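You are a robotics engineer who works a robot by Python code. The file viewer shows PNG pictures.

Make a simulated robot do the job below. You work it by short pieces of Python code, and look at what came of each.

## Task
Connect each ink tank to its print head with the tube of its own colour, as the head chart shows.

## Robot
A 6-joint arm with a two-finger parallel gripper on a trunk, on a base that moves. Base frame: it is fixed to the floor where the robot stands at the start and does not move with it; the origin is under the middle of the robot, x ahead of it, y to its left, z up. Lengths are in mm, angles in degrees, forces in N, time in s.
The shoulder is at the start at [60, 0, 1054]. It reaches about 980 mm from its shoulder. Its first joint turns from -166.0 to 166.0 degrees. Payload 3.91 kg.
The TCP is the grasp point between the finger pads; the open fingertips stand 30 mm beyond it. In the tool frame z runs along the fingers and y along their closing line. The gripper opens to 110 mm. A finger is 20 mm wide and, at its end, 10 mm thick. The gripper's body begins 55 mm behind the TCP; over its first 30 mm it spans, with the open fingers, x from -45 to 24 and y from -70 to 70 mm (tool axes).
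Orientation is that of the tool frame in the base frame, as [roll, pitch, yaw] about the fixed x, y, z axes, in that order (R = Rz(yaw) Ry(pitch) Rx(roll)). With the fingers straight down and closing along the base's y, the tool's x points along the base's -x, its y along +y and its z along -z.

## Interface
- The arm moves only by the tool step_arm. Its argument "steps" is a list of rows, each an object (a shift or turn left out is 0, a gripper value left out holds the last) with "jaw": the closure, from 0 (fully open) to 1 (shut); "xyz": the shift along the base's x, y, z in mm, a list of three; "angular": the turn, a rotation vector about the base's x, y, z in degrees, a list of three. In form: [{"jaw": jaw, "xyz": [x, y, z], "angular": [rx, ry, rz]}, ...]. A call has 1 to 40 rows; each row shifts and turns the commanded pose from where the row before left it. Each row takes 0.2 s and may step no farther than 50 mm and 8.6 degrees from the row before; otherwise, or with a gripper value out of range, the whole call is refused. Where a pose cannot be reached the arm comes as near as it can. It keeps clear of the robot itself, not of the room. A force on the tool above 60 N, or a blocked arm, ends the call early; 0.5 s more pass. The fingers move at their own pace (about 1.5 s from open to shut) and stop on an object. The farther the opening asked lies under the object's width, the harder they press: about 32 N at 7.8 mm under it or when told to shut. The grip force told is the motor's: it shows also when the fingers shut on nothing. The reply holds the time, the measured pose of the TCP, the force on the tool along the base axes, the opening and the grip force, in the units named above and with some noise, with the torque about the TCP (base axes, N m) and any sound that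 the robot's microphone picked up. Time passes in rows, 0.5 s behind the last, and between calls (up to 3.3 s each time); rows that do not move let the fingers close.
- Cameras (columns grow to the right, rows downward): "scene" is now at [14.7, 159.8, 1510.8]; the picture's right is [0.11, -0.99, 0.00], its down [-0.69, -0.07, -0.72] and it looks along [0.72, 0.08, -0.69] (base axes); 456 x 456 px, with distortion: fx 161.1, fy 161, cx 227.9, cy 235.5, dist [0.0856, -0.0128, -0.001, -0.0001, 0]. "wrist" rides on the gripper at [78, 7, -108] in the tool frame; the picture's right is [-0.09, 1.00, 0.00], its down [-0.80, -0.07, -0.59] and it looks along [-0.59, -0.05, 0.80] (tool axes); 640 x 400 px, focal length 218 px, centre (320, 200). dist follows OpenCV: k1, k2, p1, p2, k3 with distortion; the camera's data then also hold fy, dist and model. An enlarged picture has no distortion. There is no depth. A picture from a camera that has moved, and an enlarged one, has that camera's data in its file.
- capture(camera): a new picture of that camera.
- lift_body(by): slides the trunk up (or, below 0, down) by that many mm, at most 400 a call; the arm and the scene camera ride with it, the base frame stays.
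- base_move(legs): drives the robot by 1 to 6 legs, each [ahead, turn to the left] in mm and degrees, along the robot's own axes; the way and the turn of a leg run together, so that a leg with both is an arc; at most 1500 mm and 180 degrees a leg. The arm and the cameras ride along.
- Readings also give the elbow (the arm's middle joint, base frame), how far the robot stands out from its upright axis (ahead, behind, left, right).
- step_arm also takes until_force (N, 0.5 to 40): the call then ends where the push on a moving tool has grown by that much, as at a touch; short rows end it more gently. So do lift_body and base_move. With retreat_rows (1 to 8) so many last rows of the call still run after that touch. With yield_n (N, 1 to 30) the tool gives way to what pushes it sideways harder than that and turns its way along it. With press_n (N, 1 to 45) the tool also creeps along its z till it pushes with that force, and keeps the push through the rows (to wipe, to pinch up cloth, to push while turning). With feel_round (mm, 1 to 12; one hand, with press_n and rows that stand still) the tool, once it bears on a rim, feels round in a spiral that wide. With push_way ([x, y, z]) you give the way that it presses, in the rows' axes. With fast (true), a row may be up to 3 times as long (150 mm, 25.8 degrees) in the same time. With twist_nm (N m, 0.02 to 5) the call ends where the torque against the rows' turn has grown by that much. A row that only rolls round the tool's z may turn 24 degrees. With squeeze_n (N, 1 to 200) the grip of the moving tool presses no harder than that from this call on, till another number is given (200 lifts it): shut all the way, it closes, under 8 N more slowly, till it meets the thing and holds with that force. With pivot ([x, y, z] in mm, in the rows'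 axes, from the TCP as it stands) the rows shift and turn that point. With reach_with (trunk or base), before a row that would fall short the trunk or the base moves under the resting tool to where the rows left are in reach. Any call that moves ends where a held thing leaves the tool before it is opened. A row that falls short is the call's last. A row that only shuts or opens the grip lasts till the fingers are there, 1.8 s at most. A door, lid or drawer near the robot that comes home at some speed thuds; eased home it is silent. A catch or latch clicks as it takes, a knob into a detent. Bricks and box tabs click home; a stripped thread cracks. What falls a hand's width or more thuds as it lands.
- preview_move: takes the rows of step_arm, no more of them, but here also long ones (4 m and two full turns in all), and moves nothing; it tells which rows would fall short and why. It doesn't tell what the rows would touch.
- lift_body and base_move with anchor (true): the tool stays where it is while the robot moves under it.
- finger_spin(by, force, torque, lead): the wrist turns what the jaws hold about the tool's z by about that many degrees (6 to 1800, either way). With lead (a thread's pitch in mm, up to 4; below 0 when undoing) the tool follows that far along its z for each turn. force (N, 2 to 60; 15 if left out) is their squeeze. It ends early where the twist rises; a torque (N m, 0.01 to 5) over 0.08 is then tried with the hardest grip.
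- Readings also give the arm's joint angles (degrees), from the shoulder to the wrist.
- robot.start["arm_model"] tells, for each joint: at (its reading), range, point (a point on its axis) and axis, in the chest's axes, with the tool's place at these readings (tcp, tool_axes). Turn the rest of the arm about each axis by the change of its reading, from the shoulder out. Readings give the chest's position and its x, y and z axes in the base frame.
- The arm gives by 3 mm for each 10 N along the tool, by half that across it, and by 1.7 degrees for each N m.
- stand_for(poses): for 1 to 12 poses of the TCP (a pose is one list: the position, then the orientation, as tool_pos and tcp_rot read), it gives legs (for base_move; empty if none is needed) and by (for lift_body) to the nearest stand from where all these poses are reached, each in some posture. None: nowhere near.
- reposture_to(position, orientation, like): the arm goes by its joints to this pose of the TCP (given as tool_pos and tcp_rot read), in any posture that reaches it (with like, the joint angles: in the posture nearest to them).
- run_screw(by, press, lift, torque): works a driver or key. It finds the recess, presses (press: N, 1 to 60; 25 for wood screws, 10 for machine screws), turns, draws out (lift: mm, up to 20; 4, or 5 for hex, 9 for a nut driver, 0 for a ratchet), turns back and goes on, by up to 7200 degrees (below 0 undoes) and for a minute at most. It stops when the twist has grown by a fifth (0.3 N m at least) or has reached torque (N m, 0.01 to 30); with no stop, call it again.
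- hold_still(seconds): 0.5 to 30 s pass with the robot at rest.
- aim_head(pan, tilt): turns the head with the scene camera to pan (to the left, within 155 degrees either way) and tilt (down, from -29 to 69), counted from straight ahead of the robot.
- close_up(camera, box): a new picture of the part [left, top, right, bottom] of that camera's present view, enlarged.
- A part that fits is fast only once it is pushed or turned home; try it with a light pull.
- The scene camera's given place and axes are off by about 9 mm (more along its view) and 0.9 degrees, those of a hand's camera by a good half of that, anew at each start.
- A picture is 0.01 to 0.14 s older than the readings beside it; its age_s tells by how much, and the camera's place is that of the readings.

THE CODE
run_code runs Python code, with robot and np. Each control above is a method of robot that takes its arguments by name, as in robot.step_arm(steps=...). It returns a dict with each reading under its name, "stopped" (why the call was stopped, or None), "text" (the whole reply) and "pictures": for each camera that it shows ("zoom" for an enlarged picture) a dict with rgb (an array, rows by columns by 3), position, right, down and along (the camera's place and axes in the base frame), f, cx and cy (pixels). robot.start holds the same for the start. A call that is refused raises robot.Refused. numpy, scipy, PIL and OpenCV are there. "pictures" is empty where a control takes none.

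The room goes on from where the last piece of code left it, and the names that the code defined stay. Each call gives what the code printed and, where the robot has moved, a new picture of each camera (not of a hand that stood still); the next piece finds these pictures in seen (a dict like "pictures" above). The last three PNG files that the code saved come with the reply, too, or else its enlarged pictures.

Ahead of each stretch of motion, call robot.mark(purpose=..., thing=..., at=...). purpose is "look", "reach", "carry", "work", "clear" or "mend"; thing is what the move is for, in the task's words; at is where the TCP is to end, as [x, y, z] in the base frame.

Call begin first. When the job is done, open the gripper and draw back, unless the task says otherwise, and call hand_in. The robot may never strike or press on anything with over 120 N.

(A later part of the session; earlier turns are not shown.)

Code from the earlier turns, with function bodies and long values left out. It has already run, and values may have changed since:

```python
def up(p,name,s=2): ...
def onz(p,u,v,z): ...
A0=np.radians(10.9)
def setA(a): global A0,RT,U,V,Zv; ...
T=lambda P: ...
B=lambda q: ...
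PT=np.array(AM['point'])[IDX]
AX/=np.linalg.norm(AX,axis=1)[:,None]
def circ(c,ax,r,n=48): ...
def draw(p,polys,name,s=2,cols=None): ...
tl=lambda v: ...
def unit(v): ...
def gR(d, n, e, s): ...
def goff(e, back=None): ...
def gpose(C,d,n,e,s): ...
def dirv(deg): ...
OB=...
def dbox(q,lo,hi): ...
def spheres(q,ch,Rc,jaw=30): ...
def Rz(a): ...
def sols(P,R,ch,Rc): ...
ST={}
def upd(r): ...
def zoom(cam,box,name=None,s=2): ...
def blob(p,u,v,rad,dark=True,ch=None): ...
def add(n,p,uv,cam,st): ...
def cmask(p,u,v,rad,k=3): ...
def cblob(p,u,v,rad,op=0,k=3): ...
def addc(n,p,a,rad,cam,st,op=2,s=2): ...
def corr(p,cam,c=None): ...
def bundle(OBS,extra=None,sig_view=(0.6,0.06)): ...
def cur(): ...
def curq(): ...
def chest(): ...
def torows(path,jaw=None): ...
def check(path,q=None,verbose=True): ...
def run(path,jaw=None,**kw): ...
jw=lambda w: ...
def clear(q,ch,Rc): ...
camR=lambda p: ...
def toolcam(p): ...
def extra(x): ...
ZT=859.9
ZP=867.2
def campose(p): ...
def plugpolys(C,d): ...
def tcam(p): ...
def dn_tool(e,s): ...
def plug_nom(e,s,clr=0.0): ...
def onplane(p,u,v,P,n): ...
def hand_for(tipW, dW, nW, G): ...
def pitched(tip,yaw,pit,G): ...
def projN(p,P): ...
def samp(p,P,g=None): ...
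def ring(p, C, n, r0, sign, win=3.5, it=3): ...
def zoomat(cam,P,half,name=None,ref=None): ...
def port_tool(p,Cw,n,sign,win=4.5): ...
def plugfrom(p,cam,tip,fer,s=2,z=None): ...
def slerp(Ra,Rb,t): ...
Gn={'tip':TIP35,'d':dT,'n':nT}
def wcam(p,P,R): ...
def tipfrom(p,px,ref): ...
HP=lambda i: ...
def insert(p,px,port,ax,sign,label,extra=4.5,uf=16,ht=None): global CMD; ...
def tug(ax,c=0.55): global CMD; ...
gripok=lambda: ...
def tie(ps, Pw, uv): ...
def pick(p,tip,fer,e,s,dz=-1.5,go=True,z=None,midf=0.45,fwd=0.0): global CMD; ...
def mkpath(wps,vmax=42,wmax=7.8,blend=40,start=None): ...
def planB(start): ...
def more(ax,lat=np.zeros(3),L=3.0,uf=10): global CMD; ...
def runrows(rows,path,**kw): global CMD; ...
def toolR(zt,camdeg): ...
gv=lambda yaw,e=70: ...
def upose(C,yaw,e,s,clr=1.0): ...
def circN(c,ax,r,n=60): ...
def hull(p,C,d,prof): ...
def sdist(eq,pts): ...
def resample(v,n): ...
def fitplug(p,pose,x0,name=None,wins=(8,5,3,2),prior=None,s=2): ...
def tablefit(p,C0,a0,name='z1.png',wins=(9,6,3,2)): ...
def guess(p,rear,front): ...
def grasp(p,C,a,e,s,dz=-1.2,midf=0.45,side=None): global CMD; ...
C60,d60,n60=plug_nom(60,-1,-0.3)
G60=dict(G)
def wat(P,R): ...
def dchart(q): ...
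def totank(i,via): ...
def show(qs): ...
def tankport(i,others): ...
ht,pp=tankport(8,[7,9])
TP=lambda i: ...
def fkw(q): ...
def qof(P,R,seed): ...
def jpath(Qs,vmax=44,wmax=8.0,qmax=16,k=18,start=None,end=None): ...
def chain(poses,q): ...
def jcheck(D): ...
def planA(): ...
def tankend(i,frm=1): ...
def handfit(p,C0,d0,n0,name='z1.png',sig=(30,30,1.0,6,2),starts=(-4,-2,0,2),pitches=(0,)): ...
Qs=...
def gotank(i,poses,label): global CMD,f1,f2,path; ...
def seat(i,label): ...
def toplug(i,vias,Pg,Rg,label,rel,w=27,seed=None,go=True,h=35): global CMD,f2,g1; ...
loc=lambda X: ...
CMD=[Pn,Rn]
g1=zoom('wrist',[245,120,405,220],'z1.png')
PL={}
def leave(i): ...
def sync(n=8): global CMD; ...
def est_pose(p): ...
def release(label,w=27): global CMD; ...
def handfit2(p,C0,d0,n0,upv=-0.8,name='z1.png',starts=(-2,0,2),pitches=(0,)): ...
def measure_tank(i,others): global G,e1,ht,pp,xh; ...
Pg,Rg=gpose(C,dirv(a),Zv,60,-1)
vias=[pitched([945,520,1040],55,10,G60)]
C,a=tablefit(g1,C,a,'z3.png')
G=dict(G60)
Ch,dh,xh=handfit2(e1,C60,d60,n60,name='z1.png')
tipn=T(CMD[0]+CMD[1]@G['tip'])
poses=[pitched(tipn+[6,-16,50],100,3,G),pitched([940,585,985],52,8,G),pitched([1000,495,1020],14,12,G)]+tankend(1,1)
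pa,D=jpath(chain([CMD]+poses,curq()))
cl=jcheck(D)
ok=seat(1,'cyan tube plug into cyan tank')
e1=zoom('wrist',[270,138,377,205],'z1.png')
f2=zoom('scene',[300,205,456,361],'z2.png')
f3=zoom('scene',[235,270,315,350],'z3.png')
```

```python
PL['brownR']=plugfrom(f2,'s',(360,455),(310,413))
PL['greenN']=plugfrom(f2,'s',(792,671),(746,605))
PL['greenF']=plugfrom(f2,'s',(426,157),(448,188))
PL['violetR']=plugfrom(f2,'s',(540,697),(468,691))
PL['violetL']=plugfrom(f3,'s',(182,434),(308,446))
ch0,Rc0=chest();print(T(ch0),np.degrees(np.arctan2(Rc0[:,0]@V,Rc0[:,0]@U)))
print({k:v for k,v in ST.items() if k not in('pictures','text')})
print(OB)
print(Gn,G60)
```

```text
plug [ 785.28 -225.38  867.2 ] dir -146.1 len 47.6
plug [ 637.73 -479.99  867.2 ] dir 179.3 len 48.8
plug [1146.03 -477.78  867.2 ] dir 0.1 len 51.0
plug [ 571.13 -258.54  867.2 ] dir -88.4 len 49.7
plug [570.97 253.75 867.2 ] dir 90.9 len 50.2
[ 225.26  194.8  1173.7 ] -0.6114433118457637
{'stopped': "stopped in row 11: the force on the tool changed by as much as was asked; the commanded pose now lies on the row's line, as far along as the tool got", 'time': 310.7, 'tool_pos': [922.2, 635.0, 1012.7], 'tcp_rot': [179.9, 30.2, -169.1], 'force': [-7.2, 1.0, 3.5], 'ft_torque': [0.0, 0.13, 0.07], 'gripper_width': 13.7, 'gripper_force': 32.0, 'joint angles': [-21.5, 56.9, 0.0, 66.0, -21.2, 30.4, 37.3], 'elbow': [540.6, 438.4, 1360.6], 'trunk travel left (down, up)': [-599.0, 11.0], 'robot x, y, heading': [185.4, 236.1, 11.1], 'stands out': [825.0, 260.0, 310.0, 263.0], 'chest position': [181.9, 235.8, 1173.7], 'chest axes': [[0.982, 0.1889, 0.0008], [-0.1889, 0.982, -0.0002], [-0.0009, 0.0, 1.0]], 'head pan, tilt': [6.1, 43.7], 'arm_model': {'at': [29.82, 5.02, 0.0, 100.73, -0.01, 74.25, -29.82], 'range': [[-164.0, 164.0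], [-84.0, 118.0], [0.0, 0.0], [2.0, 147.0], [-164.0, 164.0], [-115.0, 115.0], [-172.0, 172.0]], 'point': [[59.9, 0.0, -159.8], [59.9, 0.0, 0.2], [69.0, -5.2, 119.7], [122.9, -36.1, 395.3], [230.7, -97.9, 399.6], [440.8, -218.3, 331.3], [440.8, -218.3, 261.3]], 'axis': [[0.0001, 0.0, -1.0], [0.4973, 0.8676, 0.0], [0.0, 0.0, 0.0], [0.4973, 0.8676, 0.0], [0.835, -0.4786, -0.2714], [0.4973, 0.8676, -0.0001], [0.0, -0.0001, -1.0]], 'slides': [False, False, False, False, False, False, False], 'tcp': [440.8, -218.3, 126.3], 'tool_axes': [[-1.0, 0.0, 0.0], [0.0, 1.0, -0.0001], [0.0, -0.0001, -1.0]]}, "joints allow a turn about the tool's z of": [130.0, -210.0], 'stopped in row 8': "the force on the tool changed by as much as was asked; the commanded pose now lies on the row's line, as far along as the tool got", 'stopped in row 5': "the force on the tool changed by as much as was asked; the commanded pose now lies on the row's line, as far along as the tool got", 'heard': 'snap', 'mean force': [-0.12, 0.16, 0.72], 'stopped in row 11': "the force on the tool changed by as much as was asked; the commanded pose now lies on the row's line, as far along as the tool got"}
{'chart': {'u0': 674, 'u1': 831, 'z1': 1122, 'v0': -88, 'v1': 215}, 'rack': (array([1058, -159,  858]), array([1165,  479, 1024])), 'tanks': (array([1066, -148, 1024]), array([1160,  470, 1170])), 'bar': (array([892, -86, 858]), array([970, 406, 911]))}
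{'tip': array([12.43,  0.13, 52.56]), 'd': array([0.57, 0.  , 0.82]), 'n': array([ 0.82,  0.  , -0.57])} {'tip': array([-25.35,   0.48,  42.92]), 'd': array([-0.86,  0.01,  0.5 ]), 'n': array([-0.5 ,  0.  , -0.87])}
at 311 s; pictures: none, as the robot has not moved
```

```python
def vstand(u,v,hd=0,z=1173): return B([u,v,z]),Rz(A0+hd) if False else (B([u,v,z]),np.array([dirv(hd),dirv(hd+90),Zv]).T)
vstand=lambda u,v,hd=0,z=1173:(B([u,v,z]),np.array([dirv(hd),dirv(hd+90),Zv]).T)
tests={'brownR head':gpose(PL['brownR'][0],dirv(-146),Zv,35,1),'brownR head-160':gpose(PL['brownR'][0],dirv(-158),Zv,35,1),'brownR tank':gpose(PL['brownR'][0],dirv(-146),Zv,60,-1),
 'violetR':gpose(PL['violetR'][0],dirv(-88),Zv,35,1),'greenN':gpose(PL['greenN'][0],dirv(179),Zv,35,1),
 'h8':pitched(T(HP(8))-[0,0,14],270,90,Gn),'h9':pitched(T(HP(9))-[0,0,14],270,90,Gn),'h10':pitched(T(HP(10))-[0,0,14],270,90,Gn),
 't7':pitched(T(TP(7))+[14,0,0],0,0,G60),'t7pre':pitched(T(TP(7))+[-25,-12,32],0,15,G60),'t9':pitched(T(TP(9))+[14,0,0],0,0,G60),'t10':pitched(T(TP(10))+[14,0,0],0,0,G60),
 'greenF':gpose(B([1025,-434,ZP]),dirv(-60),Zv,60,-1),'violetL':gpose(B([620,-280,ZP]),dirv(-140),Zv,60,-1),'brownL':gpose(B([870,-180,ZP]),dirv(40),Zv,60,-1)}
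for st in [(215,-240),(215,-300)]:
    ch,Rc=vstand(*st);print(st)
    for k,(P,R) in tests.items():
        S=sols(P,R,ch,Rc);S=[q for q in S if abs(q[3])<100]
        print('  ',k,[(q.round().astype(int).tolist(),clear(q,ch,Rc)['chart']) for q in S])
```

```text
(215, -240)
   brownR head [([-10, 74, 62, -19, 96, -16], (11, 'fore'))]
   brownR head-160 [([-7, 76, 57, -12, 100, -11], (39, 'fore'))]
   brownR tank [([-8, 59, 84, -14, 64, 163], (39, 'fore'))]
   violetR [([-31, 54, 133, -67, 52, 8], (99, 'body'))]
   greenN [([24, 66, 83, -19, 84, -12], (320, 'fore'))]
   h8 [([-12, 63, 65, 45, 53, -106], (34, 'fore'))]
   h9 [([-9, 62, 67, 45, 54, -110], (55, 'fore'))]
   h10 [([-5, 62, 69, 44, 55, -113], (82, 'finger'))]
   t7 [([-25, 63, 53, -21, 38, 39], (60, 'cam'))]
   t7pre [([-24, 62, 46, -7, 58, 27], (36, 'cam'))]
   t9 [([-16, 56, 69, -18, 27, 30], (60, 'cam'))]
   t10 [([-11, 54, 73, -14, 24, 22], (63, 'cam'))]
   greenF [([8, 70, 60, -40, 38, 82], (186, 'fore'))]
   violetL [([-5, 46, 120, -26, 41, 169], (78, 'cam'))]
   brownL [([2, 50, 108, 94, 20, -132], (91, 'body')), ([2, 50, 108, -86, -19, 48], (91, 'body'))]
(215, -300)
   brownR head [([-15, 76, 57, -16, 100, -14], (21, 'fore'))]
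   brownR head-160 [([-12, 78, 54, -8, 103, -8], (52, 'fore'))]
   brownR tank [([-13, 60, 82, -11, 67, 166], (42, 'fore'))]
   violetR [([-39, 54, 128, -55, 54, 2], (99, 'body'))]
   greenN [([18, 64, 88, -14, 82, -8], (331, 'fore'))]
   h8 [([-17, 66, 60, 44, 52, -100], (33, 'fore'))]
   h9 [([-13, 64, 64, 45, 53, -105], (57, 'fore'))]
   h10 [([-10, 63, 67, 45, 54, -109], (82, 'finger'))]
   t7 [([-29, 70, 40, -21, 46, 41], (59, 'fore'))]
   t7pre [([-28, 70, 30, -8, 67, 31], (36, 'cam'))]
   t9 [([-20, 59, 63, -20, 32, 36], (60, 'cam'))]
   t10 [([-16, 56, 69, -18, 27, 30], (63, 'cam'))]
   greenF [([3, 69, 62, -41, 40, 87], (200, 'fore'))]
   violetL [([-12, 47, 119, -20, 43, 170], (78, 'cam'))]
   brownL [([-5, 51, 107, -79, -17, 48], (91, 'body'))]
at 311 s; pictures: none, as the robot has not moved
```

```python
sync();tug(U,0.5)
qT=np.array([-13,22,100,-10,85,-10.]);PT,RT2=fkw(qT);print(T(PT),clear(qT,*chest()))
release('cyan tube plug',w=34)
Qs=chain([CMD]+leave(1),curq())+[np.array([-20,36,80,-12,62,15.]),qT]
pa,D=jpath(Qs);cl=jcheck(D);print(np.c_[D,[T(p[0]) for p in pa],[c['chart'][0] for c in cl]].round());pa[0]=tuple(CMD)
assert min(c['chart'][0] for c in cl)>40 and 'every row' in robot.preview_move(steps=torows(pa))['text']
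robot.mark(purpose='clear',thing='cyan tube plug',at=PT.tolist());r=run(pa);CMD=list(pa[-1]);print(ST['stands out'])
f2=zoom('scene',[205,180,345,320],'z2.png')
```

```text
sync [-8.52  1.4   3.5 ] sd [0.3 0.1 0.7] 0.12
tug 4.9 F [4.04 1.32 1.  ] []
Traceback (most recent call last):
  File "code128", line 2, in <module>
    qT=np.array([-13,22,100,-10,85,-10.]);PT,RT2=fkw(qT);print(T(PT),clear(qT,*chest()))
                                                                     ~~~~~^^^^^^^^^^^^^
  File "code17", line 7, in clear
    S=spheres(q,ch,Rc);c=S[:,:3]@RT;out={}
  File "code10", line 21, in spheres
    p,r,pts,axs=fk(q,True);S=[]
                ~~^^^^^^^^
  File "code8", line 20, in fk
    pts.append(R@PT[i]+t);axs.append(R@AX[i])
               ~^~~~~~
ValueError: matmul: Input operand 1 does not have enough dimensions (has 0, gufunc core with signature (n?,k),(k,m?)->(n?,m?) requires 1)
at 311 s; pictures: scene, wrist
```

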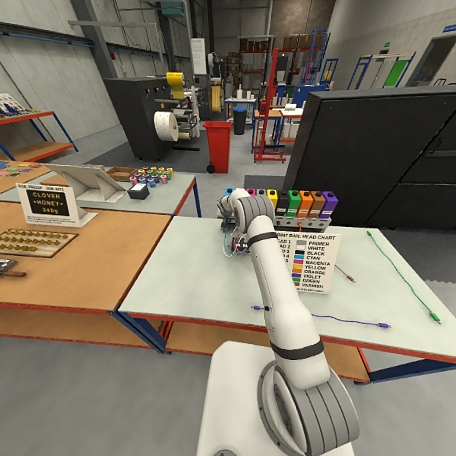

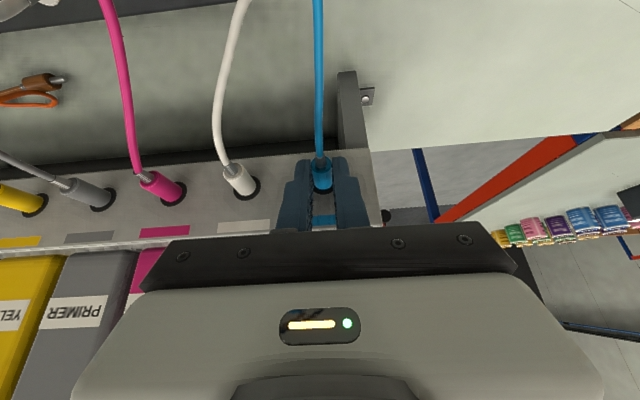

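```python
print(AX)
PT=np.array(robot.start['arm_model']['point'],float)
print(T(fkw(curq())[0]),T(cur()[0]),T(CMD[0]))
Ptr,Rtr=fkw(qT);print(T(Ptr),clear(qT,*chest()))
```

```text
[[ 0.    0.   -1.  ]
 [ 0.5   0.87  0.  ]
 [ 0.5   0.87  0.  ]
 [ 0.84 -0.48 -0.27]
 [ 0.5   0.87 -0.  ]
 [ 0.   -0.   -1.  ]]
[ 924.22  482.71 1309.16] [1030.09  438.43 1012.5 ] [1024.45  438.83 1014.61]
[ 681.58  243.3  1151.1 ] {'chart': (109, 'body'), 'rack': (300, 'wrist'), 'bar': (300, 'finger'), 'table': (273, 'finger')}
at 311 s; pictures: none, as the robot has not moved
```

```python
PT=np.array(robot.start['arm_model']['point'],float)[[0,1,3,4,5,6]]
print(T(fkw(curq())[0]),T(cur()[0]),T(CMD[0]))
print(qof(*tests['t7'],np.array([5,48,85,9,17,-13.])).round(), qof(*gpose(PL['white'][0],dirv(PL['white'][1]),Zv,60,-1),np.array([-40,53,100,43,45,-142.])).round())
for qT in [np.array([-13,22,100,-10,85,-10.]),np.array([-13,18,95,-10,88,-10.])]:
    Ptr,Rtr=fkw(qT);print(T(Ptr),T(Ptr-205*Rtr[:,2]),clear(qT,*chest()))
```

```text
[1030.58  437.69 1013.68] [1030.09  438.43 1012.5 ] [1024.45  438.83 1014.61]
[ 11.  52.  76.  14.  23. -22.] [ -40.   53.  101.   43.   44. -143.]
[ 712.19  251.64 1186.66] [ 793.95  305.92 1366.65] {'chart': (116, 'finger'), 'rack': (282, 'body'), 'bar': (311, 'finger'), 'table': (309, 'finger')}
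[ 727.27  254.85 1244.43] [ 790.28  305.13 1432.92] {'chart': (143, 'finger'), 'rack': (296, 'body'), 'bar': (354, 'finger'), 'table': (317, 'upper')}
at 311 s; pictures: none, as the robot has not moved
```

```python
qT=np.array([-13,22,100,-10,85,-10.]);Ptr,Rtr=fkw(qT)
release('cyan tube plug',w=32)
Qs=chain([CMD]+leave(1),curq())+[np.array([-20,36,82,-12,62,15.]),qT]
pa,D=jpath(Qs);cl=jcheck(D);print(np.c_[D,[T(p[0]) for p in pa],[c['chart'][0] for c in cl]].round());pa[0]=tuple(CMD)
assert min(c['chart'][0] for c in cl)>40 and 'every row' in robot.preview_move(steps=torows(pa))['text']
robot.mark(purpose='clear',thing='cyan tube plug',at=Ptr.tolist());r=run(pa);CMD=list(pa[-1]);print(ST['stands out'])
f2=zoom('scene',[205,180,345,320],'z2.png')
```

```text
sync [ 4.81 -1.21  0.38] sd [0.1 0.1 0.3] 0.31
rows 13 {'chart': (67, 'finger', 10), 'rack': (14, 'finger', 0), 'bar': (106, 'finger', 0), 'table': (139, 'finger', 0)} maxstep [ 1.  4.  5.  6.  6. 10.]
[[ -22.   56.   67.  -22.   30.   38. 1029.  438. 1015.  191.]
 [ -22.   56.   67.  -20.   32.   36. 1027.  438. 1025.  197.]
 [ -22.   53.   66.  -15.   37.   29. 1016.  440. 1051.  211.]
 [ -22.   51.   65.   -9.   44.   20.  998.  448. 1076.  208.]
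 [ -22.   48.   67.   -6.   49.   14.  974.  443. 1095.  201.]
 [ -21.   44.   71.   -7.   53.   13.  946.  420. 1108.  180.]
 [ -21.   41.   76.   -9.   57.   14.  915.  394. 1119.  154.]
 [ -20.   37.   81.  -11.   61.   14.  883.  367. 1131.  131.]
 [ -19.   34.   85.  -12.   66.   11.  852.  341. 1140.   98.]
 [ -17.   31.   89.  -11.   70.    6.  820.  316. 1150.   73.]
 [ -16.   28.   92.  -11.   75.    1.  785.  293. 1161.   67.]
 [ -15.   25.   96.  -10.   80.   -4.  751.  272. 1173.   84.]
 [ -13.   23.   99.  -10.   84.   -9.  721.  256. 1183.  108.]
 [ -13.   22.  100.  -10.   85.  -10.  712.  251. 1187.  117.]]
t 315.6 stop None err [-1.   -0.28 -4.07] 0.49 F [-0.24 -0.67  0.1 ] w 31.3 q [-13.  22. 101. -10.  84. -10.] chest z 1174.0
[624.0, 260.0, 263.0, 263.0]
at 316 s; pictures: scene, wrist, z2.png
```

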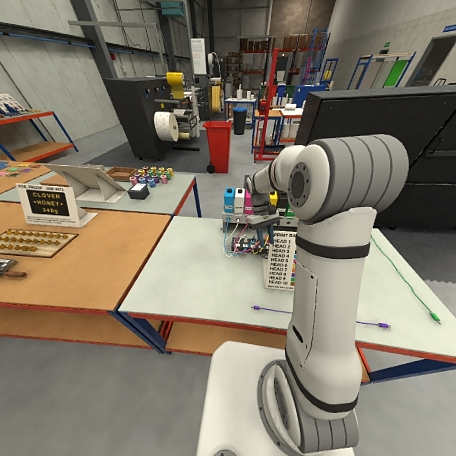

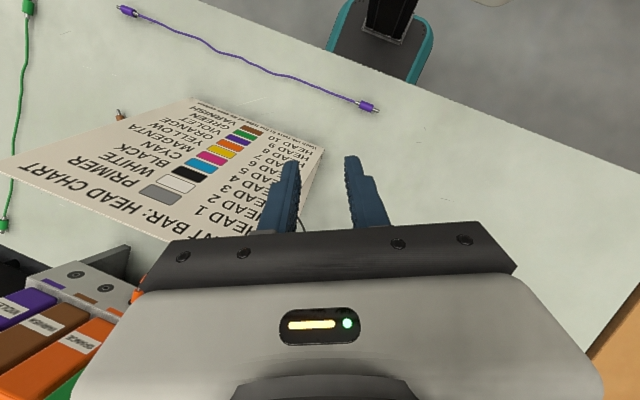

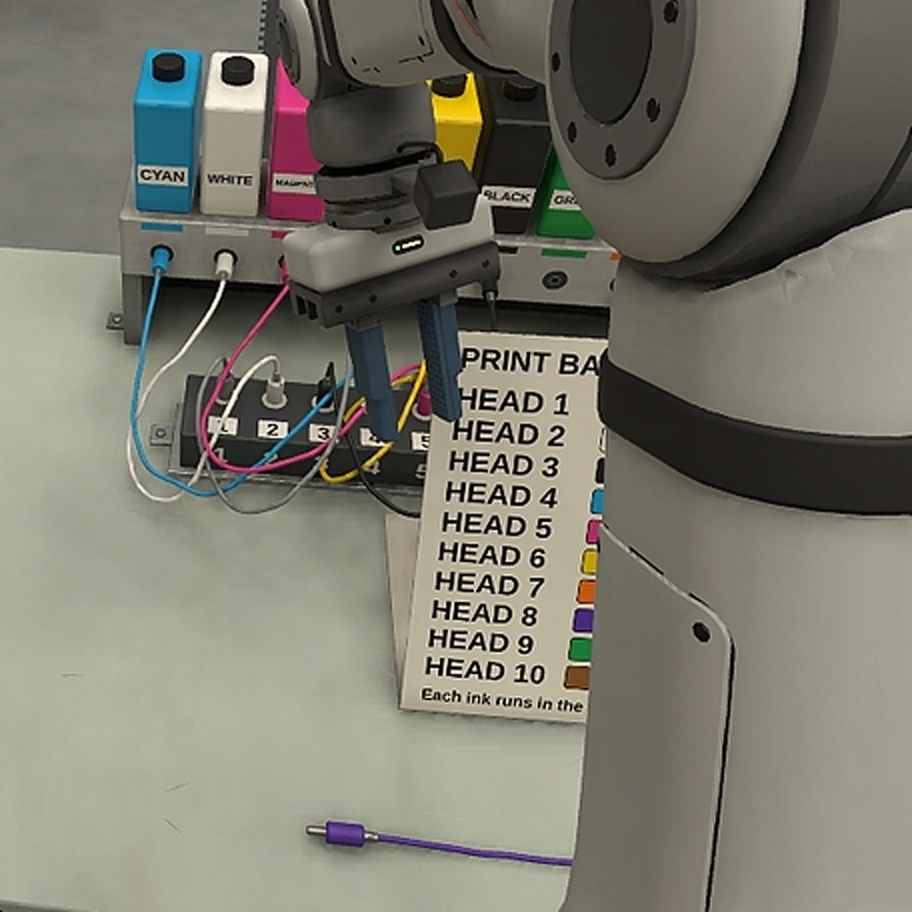

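```python
robot.mark(purpose='reach',thing='brown varnish tube plug',at=gpose(PL['brownR'][0],dirv(-154),Zv,35,1)[0].tolist())
r=upd(robot.base_move(legs=[[-120,0],[0,-89.6]]));print(r['stopped'],ST['time'],ST['robot x, y, heading'],T(np.r_[ST['robot x, y, heading'][:2],0]))
s0=robot.capture(camera='scene')['pictures']['scene'];up(s0,'z2.png',2)
```

```text
None 321.4 [107.3, 227.1, -78.9] [150.42 201.15   0.  ]
at 321 s; pictures: scene, wrist, z2.png
```

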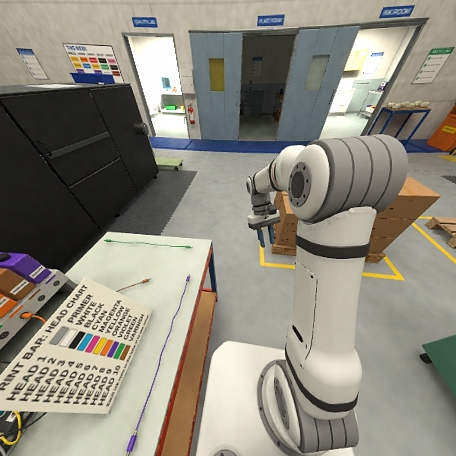

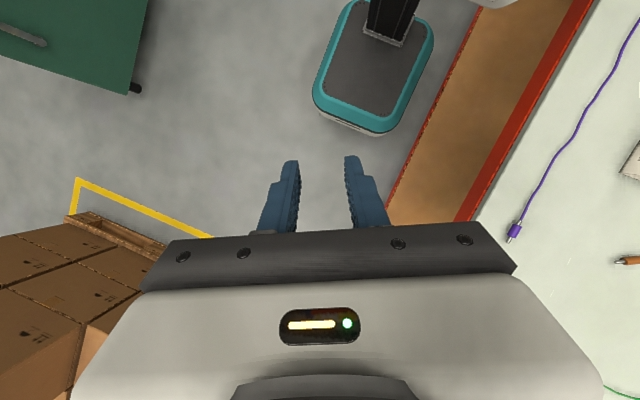

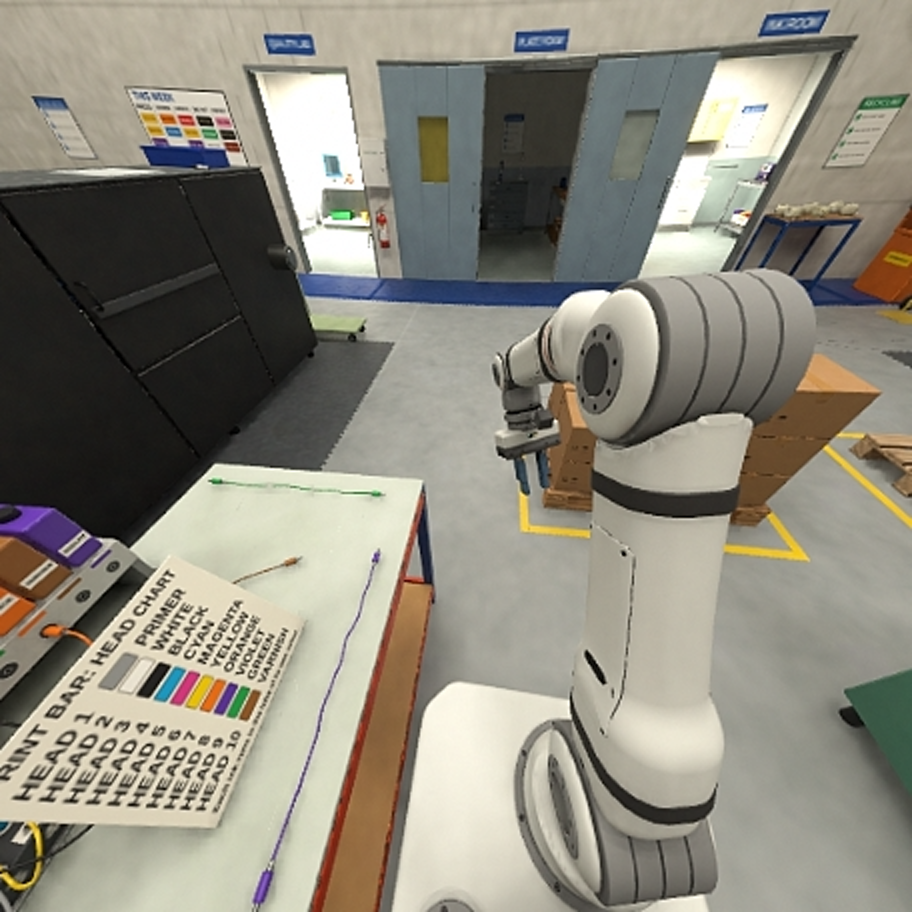

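```python
pc=corr(s0,'s')
for nm,(x,y),z in [('pallet L',(545,508),0),('pallet R',(765,524),0),('tape',(525,530),0),('tape',(806,556),0),('table corner',(424,481),ZT),('leg foot',(432,602),0),('cart wheel',(850,722),0)]:
    print(nm,T(onz(pc,x/2,y/2,z)).round())
print(r['text'])
```

```text
pallet L [ -111. -1218.     0.]
pallet R [-1360. -1249.     0.]
tape [   23. -1030.    -0.]
tape [-1446. -1049.     0.]
table corner [ 498. -557.  860.]
leg foot [ 512. -533.    0.]
cart wheel [-1142.  -298.     0.]
time: 321.4
tool_pos: [262.0, -242.2, 1184.5]
tcp_rot: [-175.6, -28.0, 126.1]
force: [0.5, 0.4, 0.5]
ft_torque: [-0.03, -0.02, 0.03]
gripper_width: 31.3
gripper_force: 0.1
joint angles: [-12.8, 21.9, 0.0, 100.6, -10.1, 84.3, -9.9]
elbow: [194.2, -5.4, 1529.4]
trunk travel left (down, up): [-599.0, 11.0]
robot x, y, heading: [107.3, 227.1, -78.9]
stands out: [626.0, 260.0, 263.0, 263.0]
chest position: [111.1, 220.7, 1174.7]
chest axes: [[0.1909, -0.9816, -0.0006], [0.9816, 0.1909, -0.0001], [0.0002, -0.0005, 1.0]]
head pan, tilt: [6.1, 43.7]
at 321 s; pictures: none, as the robot has not moved
```

```python
robot.mark(purpose='reach',thing='brown varnish tube plug',at=gpose(PL['brownR'][0],dirv(-154),Zv,35,1)[0].tolist())
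r=upd(robot.base_move(legs=[[475,-6],[0,96.4]]));print(r['stopped'],ST['time'],ST['robot x, y, heading'],T(np.r_[ST['robot x, y, heading'][:2],0]),[l for l in r['text'].split('\n') if 'heard' in l])
```

```text
None 329.8 [184.1, -288.1, 11.4] [ 122.97 -319.02    0.  ] []
at 330 s; pictures: scene, wrist
```

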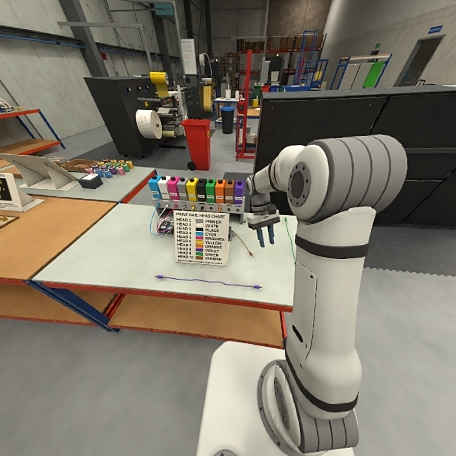

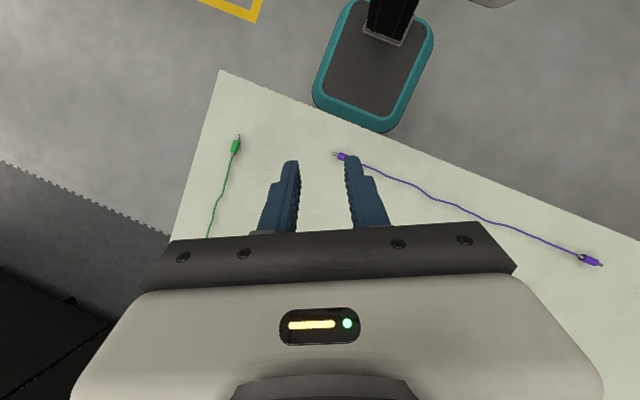

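```python
sync()
w1=zoom('wrist',[200,110,360,210],'z1.png');w2=zoom('wrist',[520,220,640,295],'z3.png')
f2=zoom('scene',[140,165,300,325],'z2.png')
for st in [(224,-319,0),(220,-312,5)]:
    ch,Rc=vstand(*st);print(st)
    for k in ['t7','t7pre','h8','brownR head','brownR head-160','violetR','greenN']:
        P,R=tests[k];S=sols(P,R,ch,Rc);S=[q for q in S if abs(q[3])<100]
        print('  ',k,[(q.round().astype(int).tolist(),clear(q,ch,Rc)['chart']) for q in S])
```

```text
sync [-104.35 -510.13   -3.69] sd [0.1 0.3 0.4] 0.43
(224, -319, 0)
   t7 [([-31, 70, 39, -21, 47, 43], (59, 'fore'))]
   t7pre [([-29, 70, 29, -8, 68, 32], (36, 'cam'))]
   h8 [([-19, 65, 60, 44, 51, -99], (35, 'fore'))]
   brownR head [([-17, 76, 59, -14, 99, -12], (24, 'fore'))]
   brownR head-160 [([-14, 77, 55, -7, 102, -6], (55, 'fore'))]
   violetR [([-42, 55, 127, -51, 54, 1], (99, 'body'))]
   greenN [([17, 63, 91, -13, 80, -7], (335, 'fore'))]
(220, -312, 5)
   t7 [([-25, 69, 40, -21, 46, 42], (60, 'fore'))]
   t7pre [([-24, 69, 31, -8, 67, 31], (36, 'cam'))]
   h8 [([-13, 65, 60, 44, 52, -100], (34, 'fore'))]
   brownR head [([-11, 76, 58, -15, 99, -13], (22, 'fore'))]
   brownR head-160 [([-8, 77, 55, -8, 102, -7], (53, 'fore'))]
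   violetR [([-35, 54, 128, -53, 54, 2], (99, 'body'))]
   greenN [([23, 64, 90, -14, 81, -8], (332, 'fore'))]
at 330 s; pictures: z1.png, z3.png, z2.png
```

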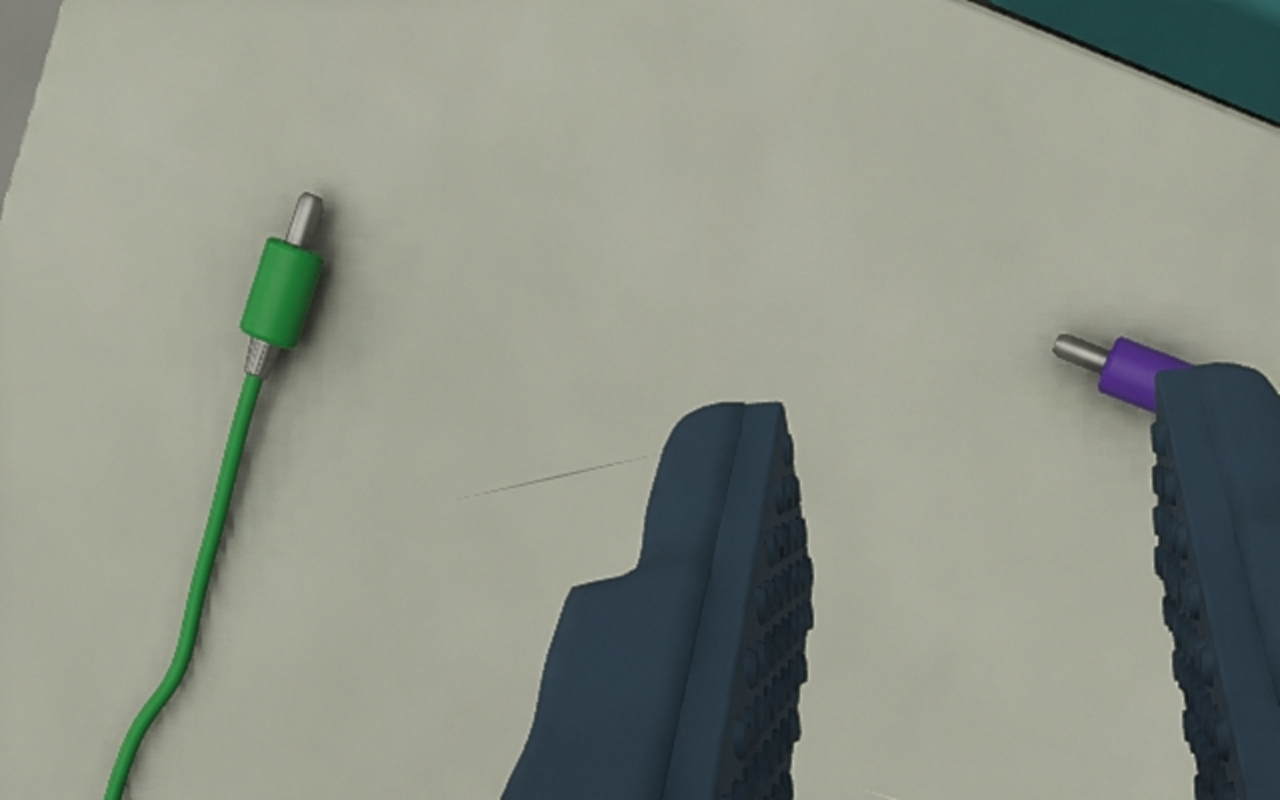

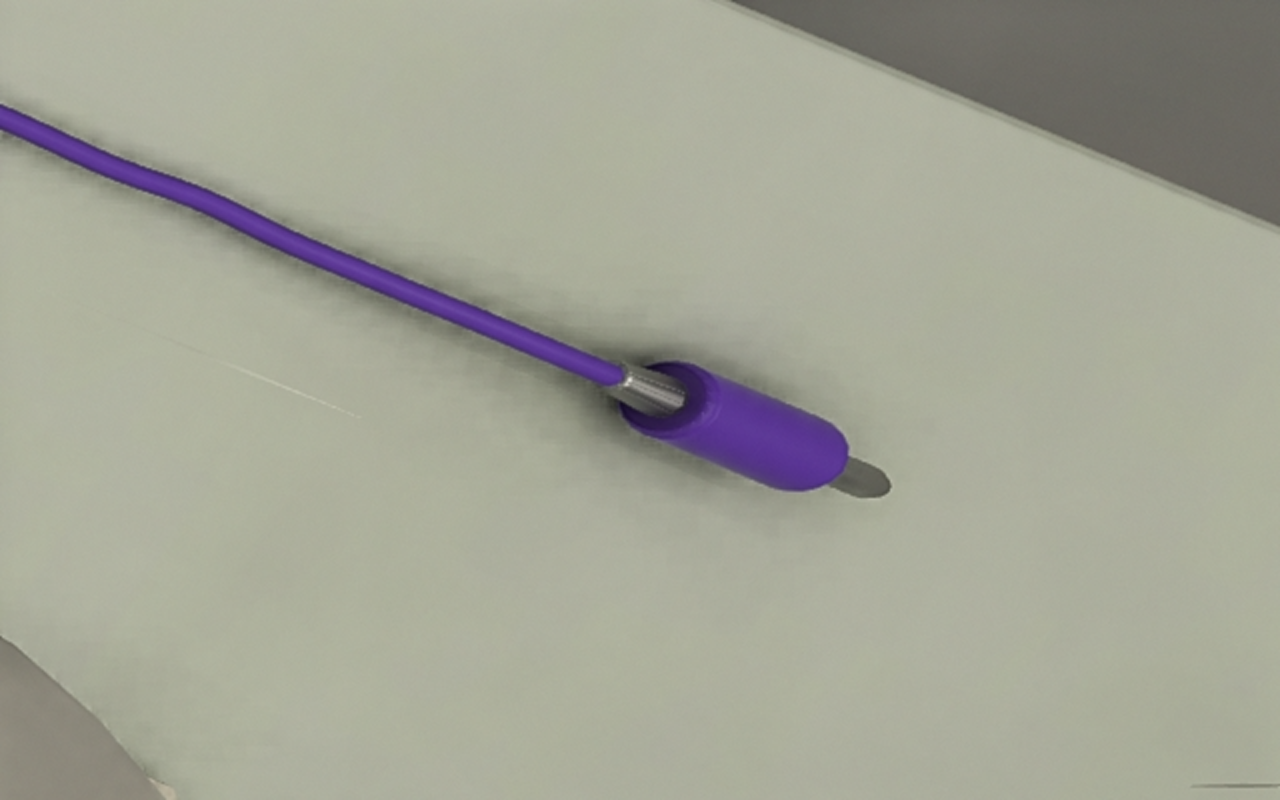

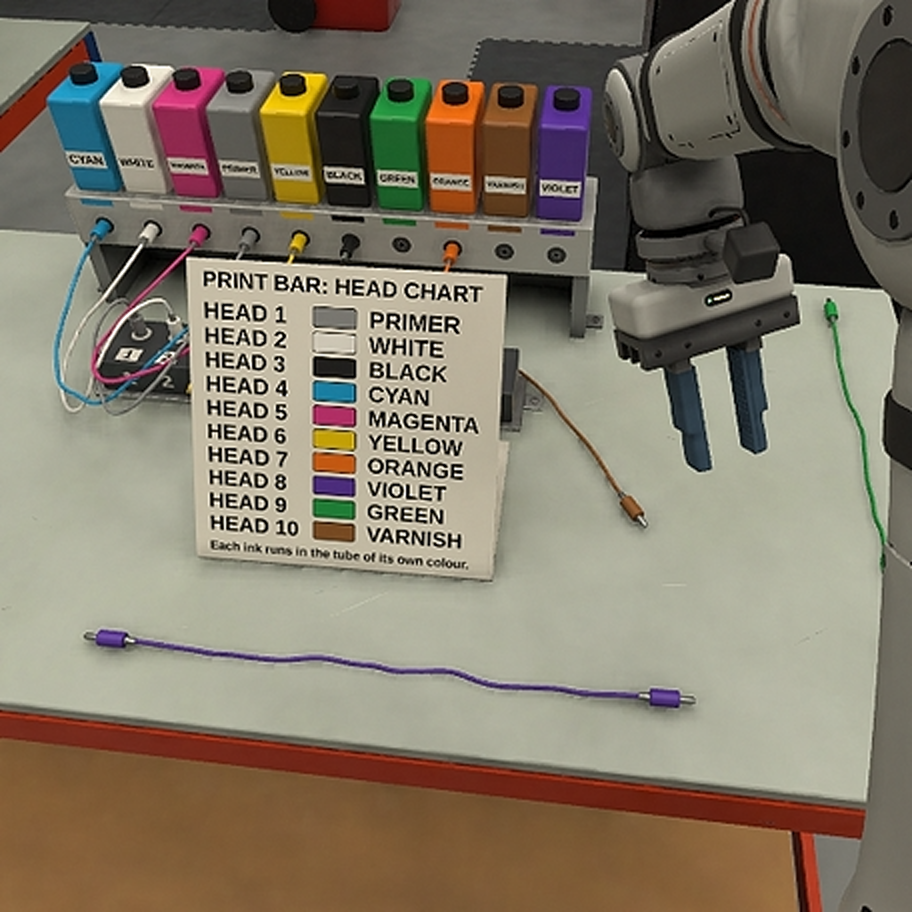

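```python
plugfrom(w1,'w',(312,193),(254,376));plugfrom(w2,'w',(885,486),(618,378))
a_=plugfrom(f2,'s',(695,701),(640,695));plugfrom(f2,'s',(84,636),(136,641));b_=plugfrom(f2,'s',(646,527),(619,492));plugfrom(f2,'s',(828,298),(833,325))
pc=corr(f2,'s')
for nm,(x,y) in [('chart bl',(198,555)),('chart br',(492,578)),('foot rear',(509,444)),('tab',(543,394)),('tab',(543,409)),('br tube',(522,372)),('br tube',(560,405))]:print(nm,T(onz(pc,x/2,y/2,ZT+2)).round())
if np.linalg.norm(a_[0]-PL['violetR'][0])<8:
    robot.mark(purpose='reach',thing='brown varnish tube plug',at=gpose(PL['brownR'][0],dirv(-154),Zv,35,1)[0].tolist())
    r=upd(robot.base_move(legs=[[100,2]]));print(r['stopped'],ST['time'],ST['robot x, y, heading'],T(np.r_[ST['robot x, y, heading'][:2],0]),[l for l in r['text'].split('\n') if 'heard' in l]);sync()
    f2=zoom('scene',[150,175,310,335],'z2.png')
```

```text
plug [ 636.59 -479.29  867.2 ] dir -179.6 len 50.4
plug [570.93 252.03 867.2 ] dir 90.7 len 49.5
plug [ 571.37 -258.79  867.2 ] dir -90.1 len 48.3
plug [570.94 252.37 867.2 ] dir 90.7 len 50.4
plug [ 785.16 -225.14  867.2 ] dir -146.7 len 52.8
plug [1144.76 -476.92  867.2 ] dir -1.1 len 56.7
chart bl [677. 209. 862.]
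chart br [684. -90. 862.]
foot rear [867. -87. 862.]
tab [ 953. -118.  862.]
tab [ 927. -120.  862.]
br tube [989. -89. 862.]
br tube [ 936. -139.  862.]
None 331.2 [283.9, -262.7, 13.5] [ 225.83 -314.03    0.  ] []
sync [96.71 15.6   1.47] sd [0.1 0.2 0.1] 1.77
at 331 s; pictures: scene, wrist, z2.png
```

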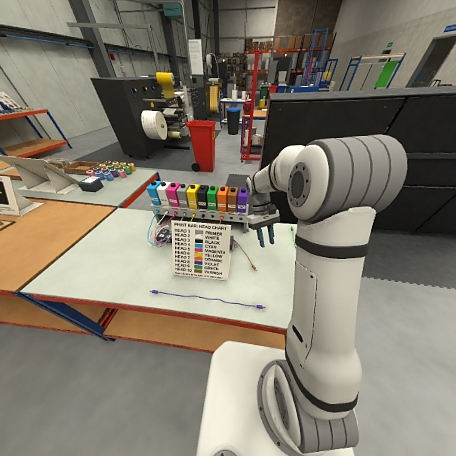

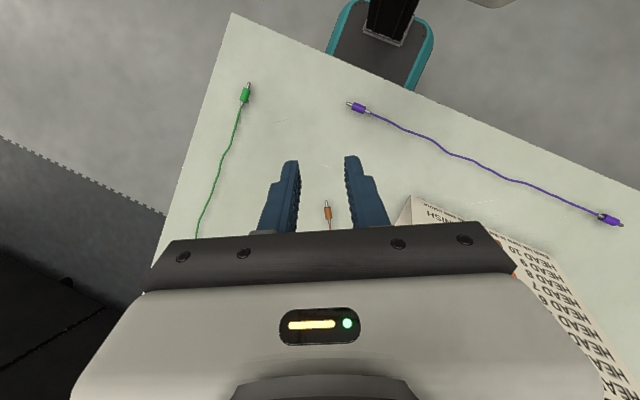

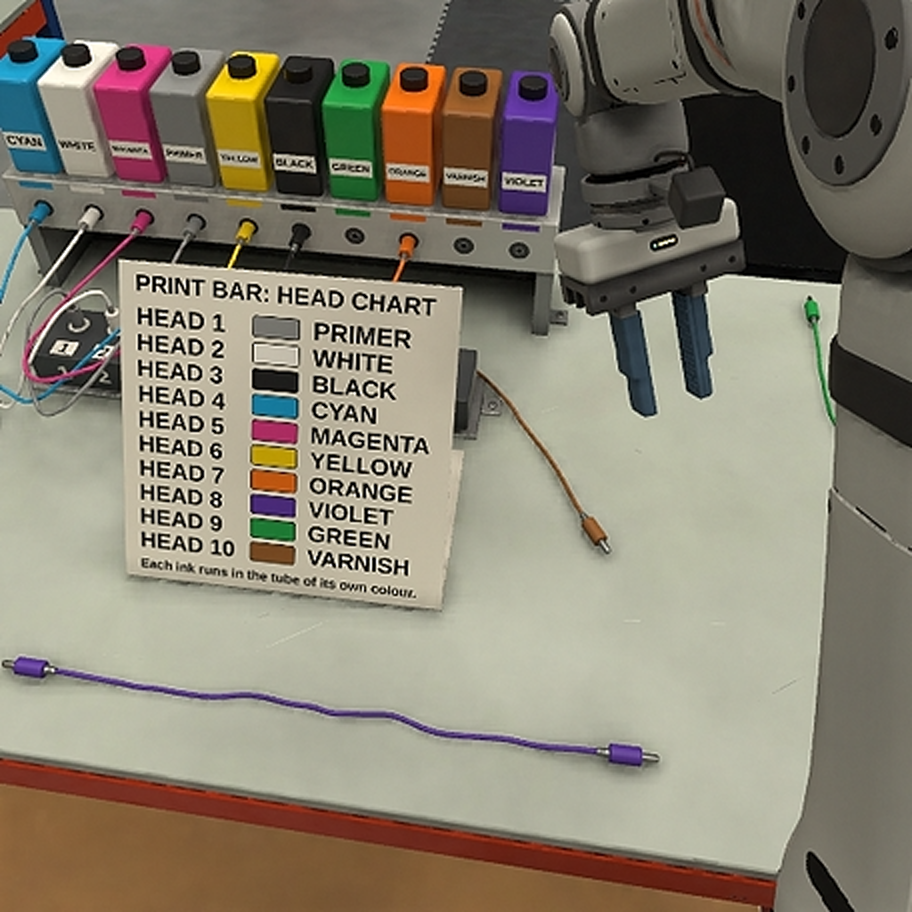

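```python
C,a=plugfrom(f2,'s',(608,552),(584,512));PL['brownR']=(C,a)
Pg,Rg=gpose(C,dirv(-153),Zv,35,1)
seed=np.array([-14,76,57,-10,100,-9.])
Qs=[qof(*CMD,curq())]+chain([(Pg+[0,0,150]-V*12,Rg,seed),(Pg+[0,0,35],Rg)],seed)
pa,D=jpath(Qs);cl=jcheck(D);print(np.c_[D,[T(p[0]) for p in pa],[c['chart'][0] for c in cl]].round());pa[0]=tuple(CMD)
print(clear(qof(Pg,Rg,seed),*chest()))
assert min(c['chart'][0] for c in cl)>30 and 'every row' in robot.preview_move(steps=torows(pa+[(Pg,Rg)]))['text']
robot.mark(purpose='reach',thing='brown varnish tube plug',at=Pg.tolist());r=run(pa);CMD=list(pa[-1]);sync()
g1=zoom('wrist',[245,140,415,246],'z1.png');f2=zoom('scene',[190,185,310,305],'z2.png')
```

```text
plug [ 786.92 -226.57  867.2 ] dir -150.4 len 50.0
rows 9 {'chart': (43, 'fore', 9), 'rack': (63, 'fore', 9), 'bar': (69, 'body', 9), 'table': (46, 'finger', 9)} maxstep [0. 9. 8. 0. 6. 1.]
[[ -13.   22.  100.  -10.   85.  -10.  704. -243. 1185.  159.]
 [ -13.   24.   98.  -10.   86.  -10.  713. -242. 1178.  148.]
 [ -13.   32.   91.  -10.   91.  -10.  739. -238. 1156.  117.]
 [ -13.   41.   83.  -11.   96.  -11.  766. -234. 1125.   89.]
 [ -12.   49.   75.  -11.  102.  -11.  787. -231. 1089.   59.]
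 [ -12.   58.   67.  -11.  107.  -11.  802. -229. 1049.   58.]
 [ -12.   64.   63.  -11.  107.  -11.  808. -225. 1008.   64.]
 [ -13.   68.   61.  -11.  105.  -10.  809. -221.  967.   55.]
 [ -13.   72.   59.  -11.  103.  -10.  807. -218.  932.   45.]
 [ -13.   73.   58.  -10.  103.  -10.  806. -217.  921.   43.]]
{'chart': (43, 'fore'), 'rack': (62, 'fore'), 'bar': (54, 'wrist'), 'table': (11, 'finger')}
t 333.3 stop None err [-0.75  0.33 -2.4 ] 0.63 F [-0.35  0.28 -0.4 ] w 31.3 q [-13.  73.  58. -11. 103. -10.] chest z 1173.8
sync [ 1.28 -0.21 -1.92] sd [0.7 0.  0.2] 0.32
at 333 s; pictures: scene, wrist, z1.png, z2.png
```

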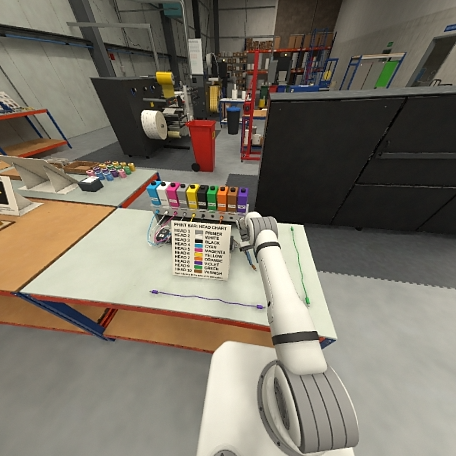

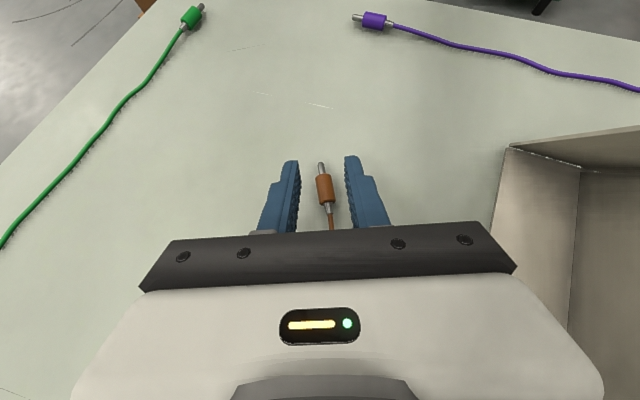

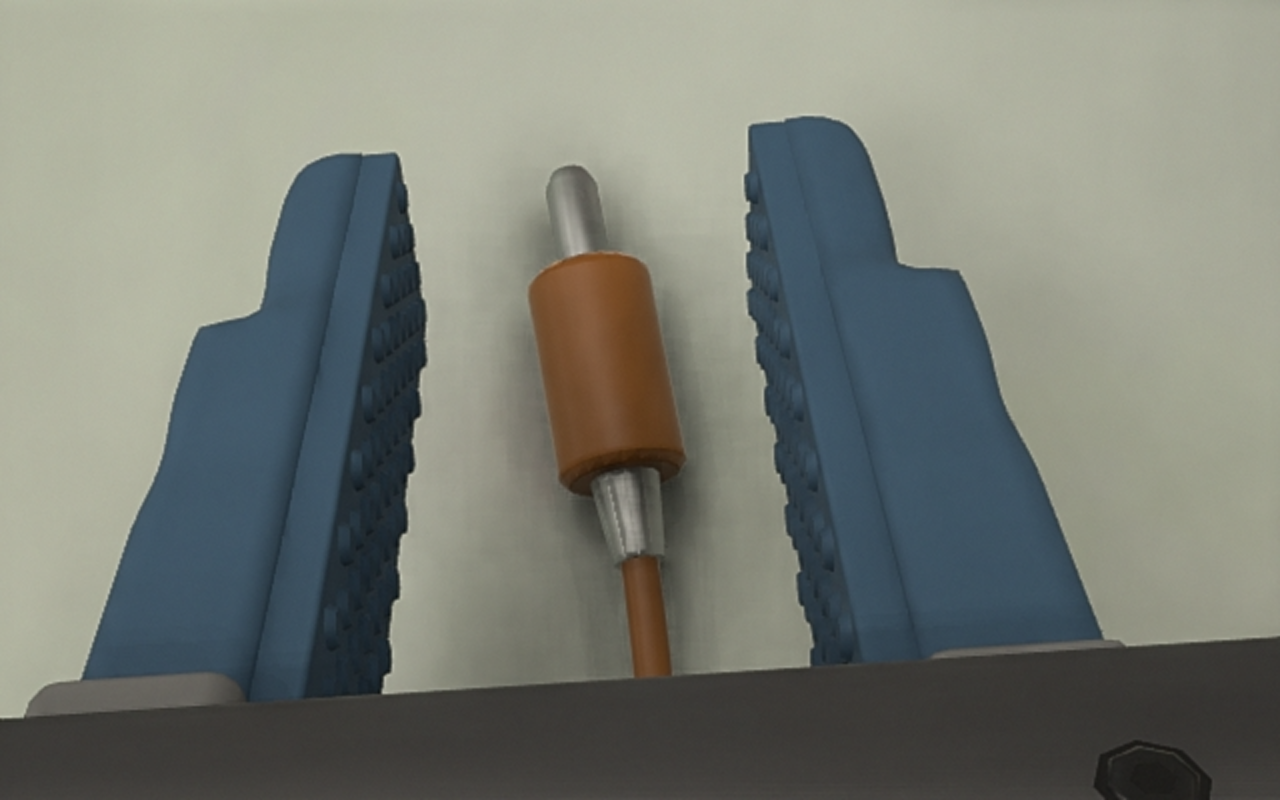

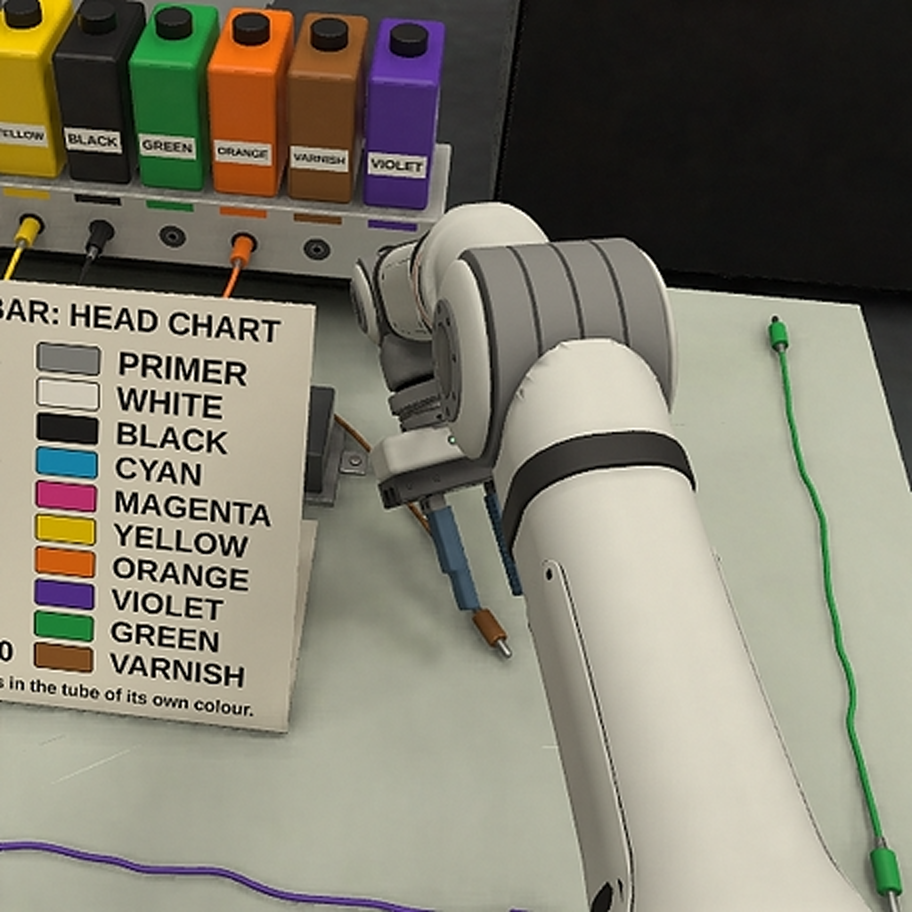

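```python
C,a=plugfrom(wcam(g1,*CMD),'w',(571,168),(641,560));C,a=tablefit(g1,C,a,'z3.png')
grasp(g1,C,max(-152,min(a,-149.5)),35,1,dz=-1.4)
G=dict(Gn);C35=Gn['tip']-27*Gn['d'];d35=Gn['d'];n35=Gn['n']
e1=zoom('wrist',[270,120,377,187]);Ch,dh,xh=handfit2(e1,C35,d35,n35,upv=0,name='z1.png')
tipn=T(CMD[0]+CMD[1]@G['tip']);print(tipn)
poses=[pitched(tipn+[5,-25,35],-146,5,G),pitched([860,-400,990],-112,22,G),pitched([905,-570,1130],-98,42,G)]
pa,D=jpath(chain([CMD]+poses,curq()),vmax=30);cl=jcheck(D);print(np.c_[D,[T(p[0]+p[1]@G['tip']) for p in pa],[c['chart'][0] for c in cl],[c['rack'][0] for c in cl]].round())
```

```text
plug [ 785.95 -226.8   867.2 ] dir -146.8 len 50.1
fit [ 786.81 -226.59  867.2 ] -146.5 inliers 0.88
delta [ -1.99   1.37 -34.48] [ 0.14 -0.22  3.31]
rows 4 ikerr 0.0 qmin [-14.  73.  57. -12. 100. -11.] qmax [-13.  77.  58. -11. 103. -10.] qend [-14.  77.  57. -12. 100. -11.] maxstep [1. 1. 1. 1. 1. 1.] {'chart': (34, 'fore', 3), 'rack': (61, 'fore', 0), 'bar': (48, 'wrist', 4), 'table': (10, 'finger', 4)}
t 334.4 stop None err [0.53 0.48 1.  ] 0.42 F [-0.88 -0.33  1.2 ] w 31.5 q [-14.  76.  57. -12. 100. -11.] chest z 1173.9
grip 13.4 31.6 F [-0.16  0.24  1.4 ]
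in hand: along,side,pitch,yaw [-0.92  0.4  -0.6  -0.86] inl 0.77
[ 762.03 -241.03  864.74]
rows 18 {'chart': (34, 'fore', 0), 'rack': (68, 'fore', 0), 'bar': (48, 'wrist', 0), 'table': (10, 'finger', 0)} maxstep [3. 4. 5. 3. 4. 6.]
[[ -14.   77.   57.  -12.  100.  -11.  762. -241.  865.   34.   68.]
 [ -14.   75.   59.  -13.   99.  -11.  763. -245.  871.   36.   69.]
 [ -13.   71.   63.  -14.   96.  -13.  767. -257.  887.   43.   75.]
 [ -12.   67.   68.  -16.   92.  -17.  776. -277.  904.   58.   87.]
 [ -10.   63.   70.  -19.   88.  -22.  792. -298.  917.   76.   92.]
 [  -9.   60.   72.  -22.   84.  -27.  808. -320.  930.   96.   98.]
 [  -7.   57.   75.  -24.   80.  -32.  823. -342.  944.  114.  108.]
 [  -6.   54.   77.  -27.   76.  -38.  838. -365.  961.  135.  121.]
 [  -4.   51.   79.  -29.   72.  -43.  851. -386.  978.  155.  136.]
 [  -2.   49.   80.  -30.   70.  -49.  863. -406.  994.  181.  153.]
 [   0.   48.   78.  -28.   70.  -55.  872. -426. 1010.  213.  174.]
 [   3.   47.   76.  -26.   70.  -61.  880. -445. 1025.  247.  199.]
 [   6.   46.   74.  -24.   71.  -67.  887. -467. 1042.  279.  230.]
 [   8.   45.   73.  -22.   71.  -72.  892. -487. 1058.  306.  260.]
 [  11.   44.   71.  -20.   71.  -78.  897. -507. 1075.  334.  290.]
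 [  13.   43.   69.  -18.   71.  -83.  901. -527. 1092.  361.  317.]
 [  15.   42.   67.  -16.   71.  -89.  903. -549. 1111.  390.  344.]
 [  17.   42.   66.  -14.   72.  -93.  905. -565. 1125.  410.  364.]
 [  18.   41.   65.  -14.   72.  -94.  905. -570. 1130.  417.  371.]]
at 335 s; pictures: scene, wrist, z3.png, z1.png
```

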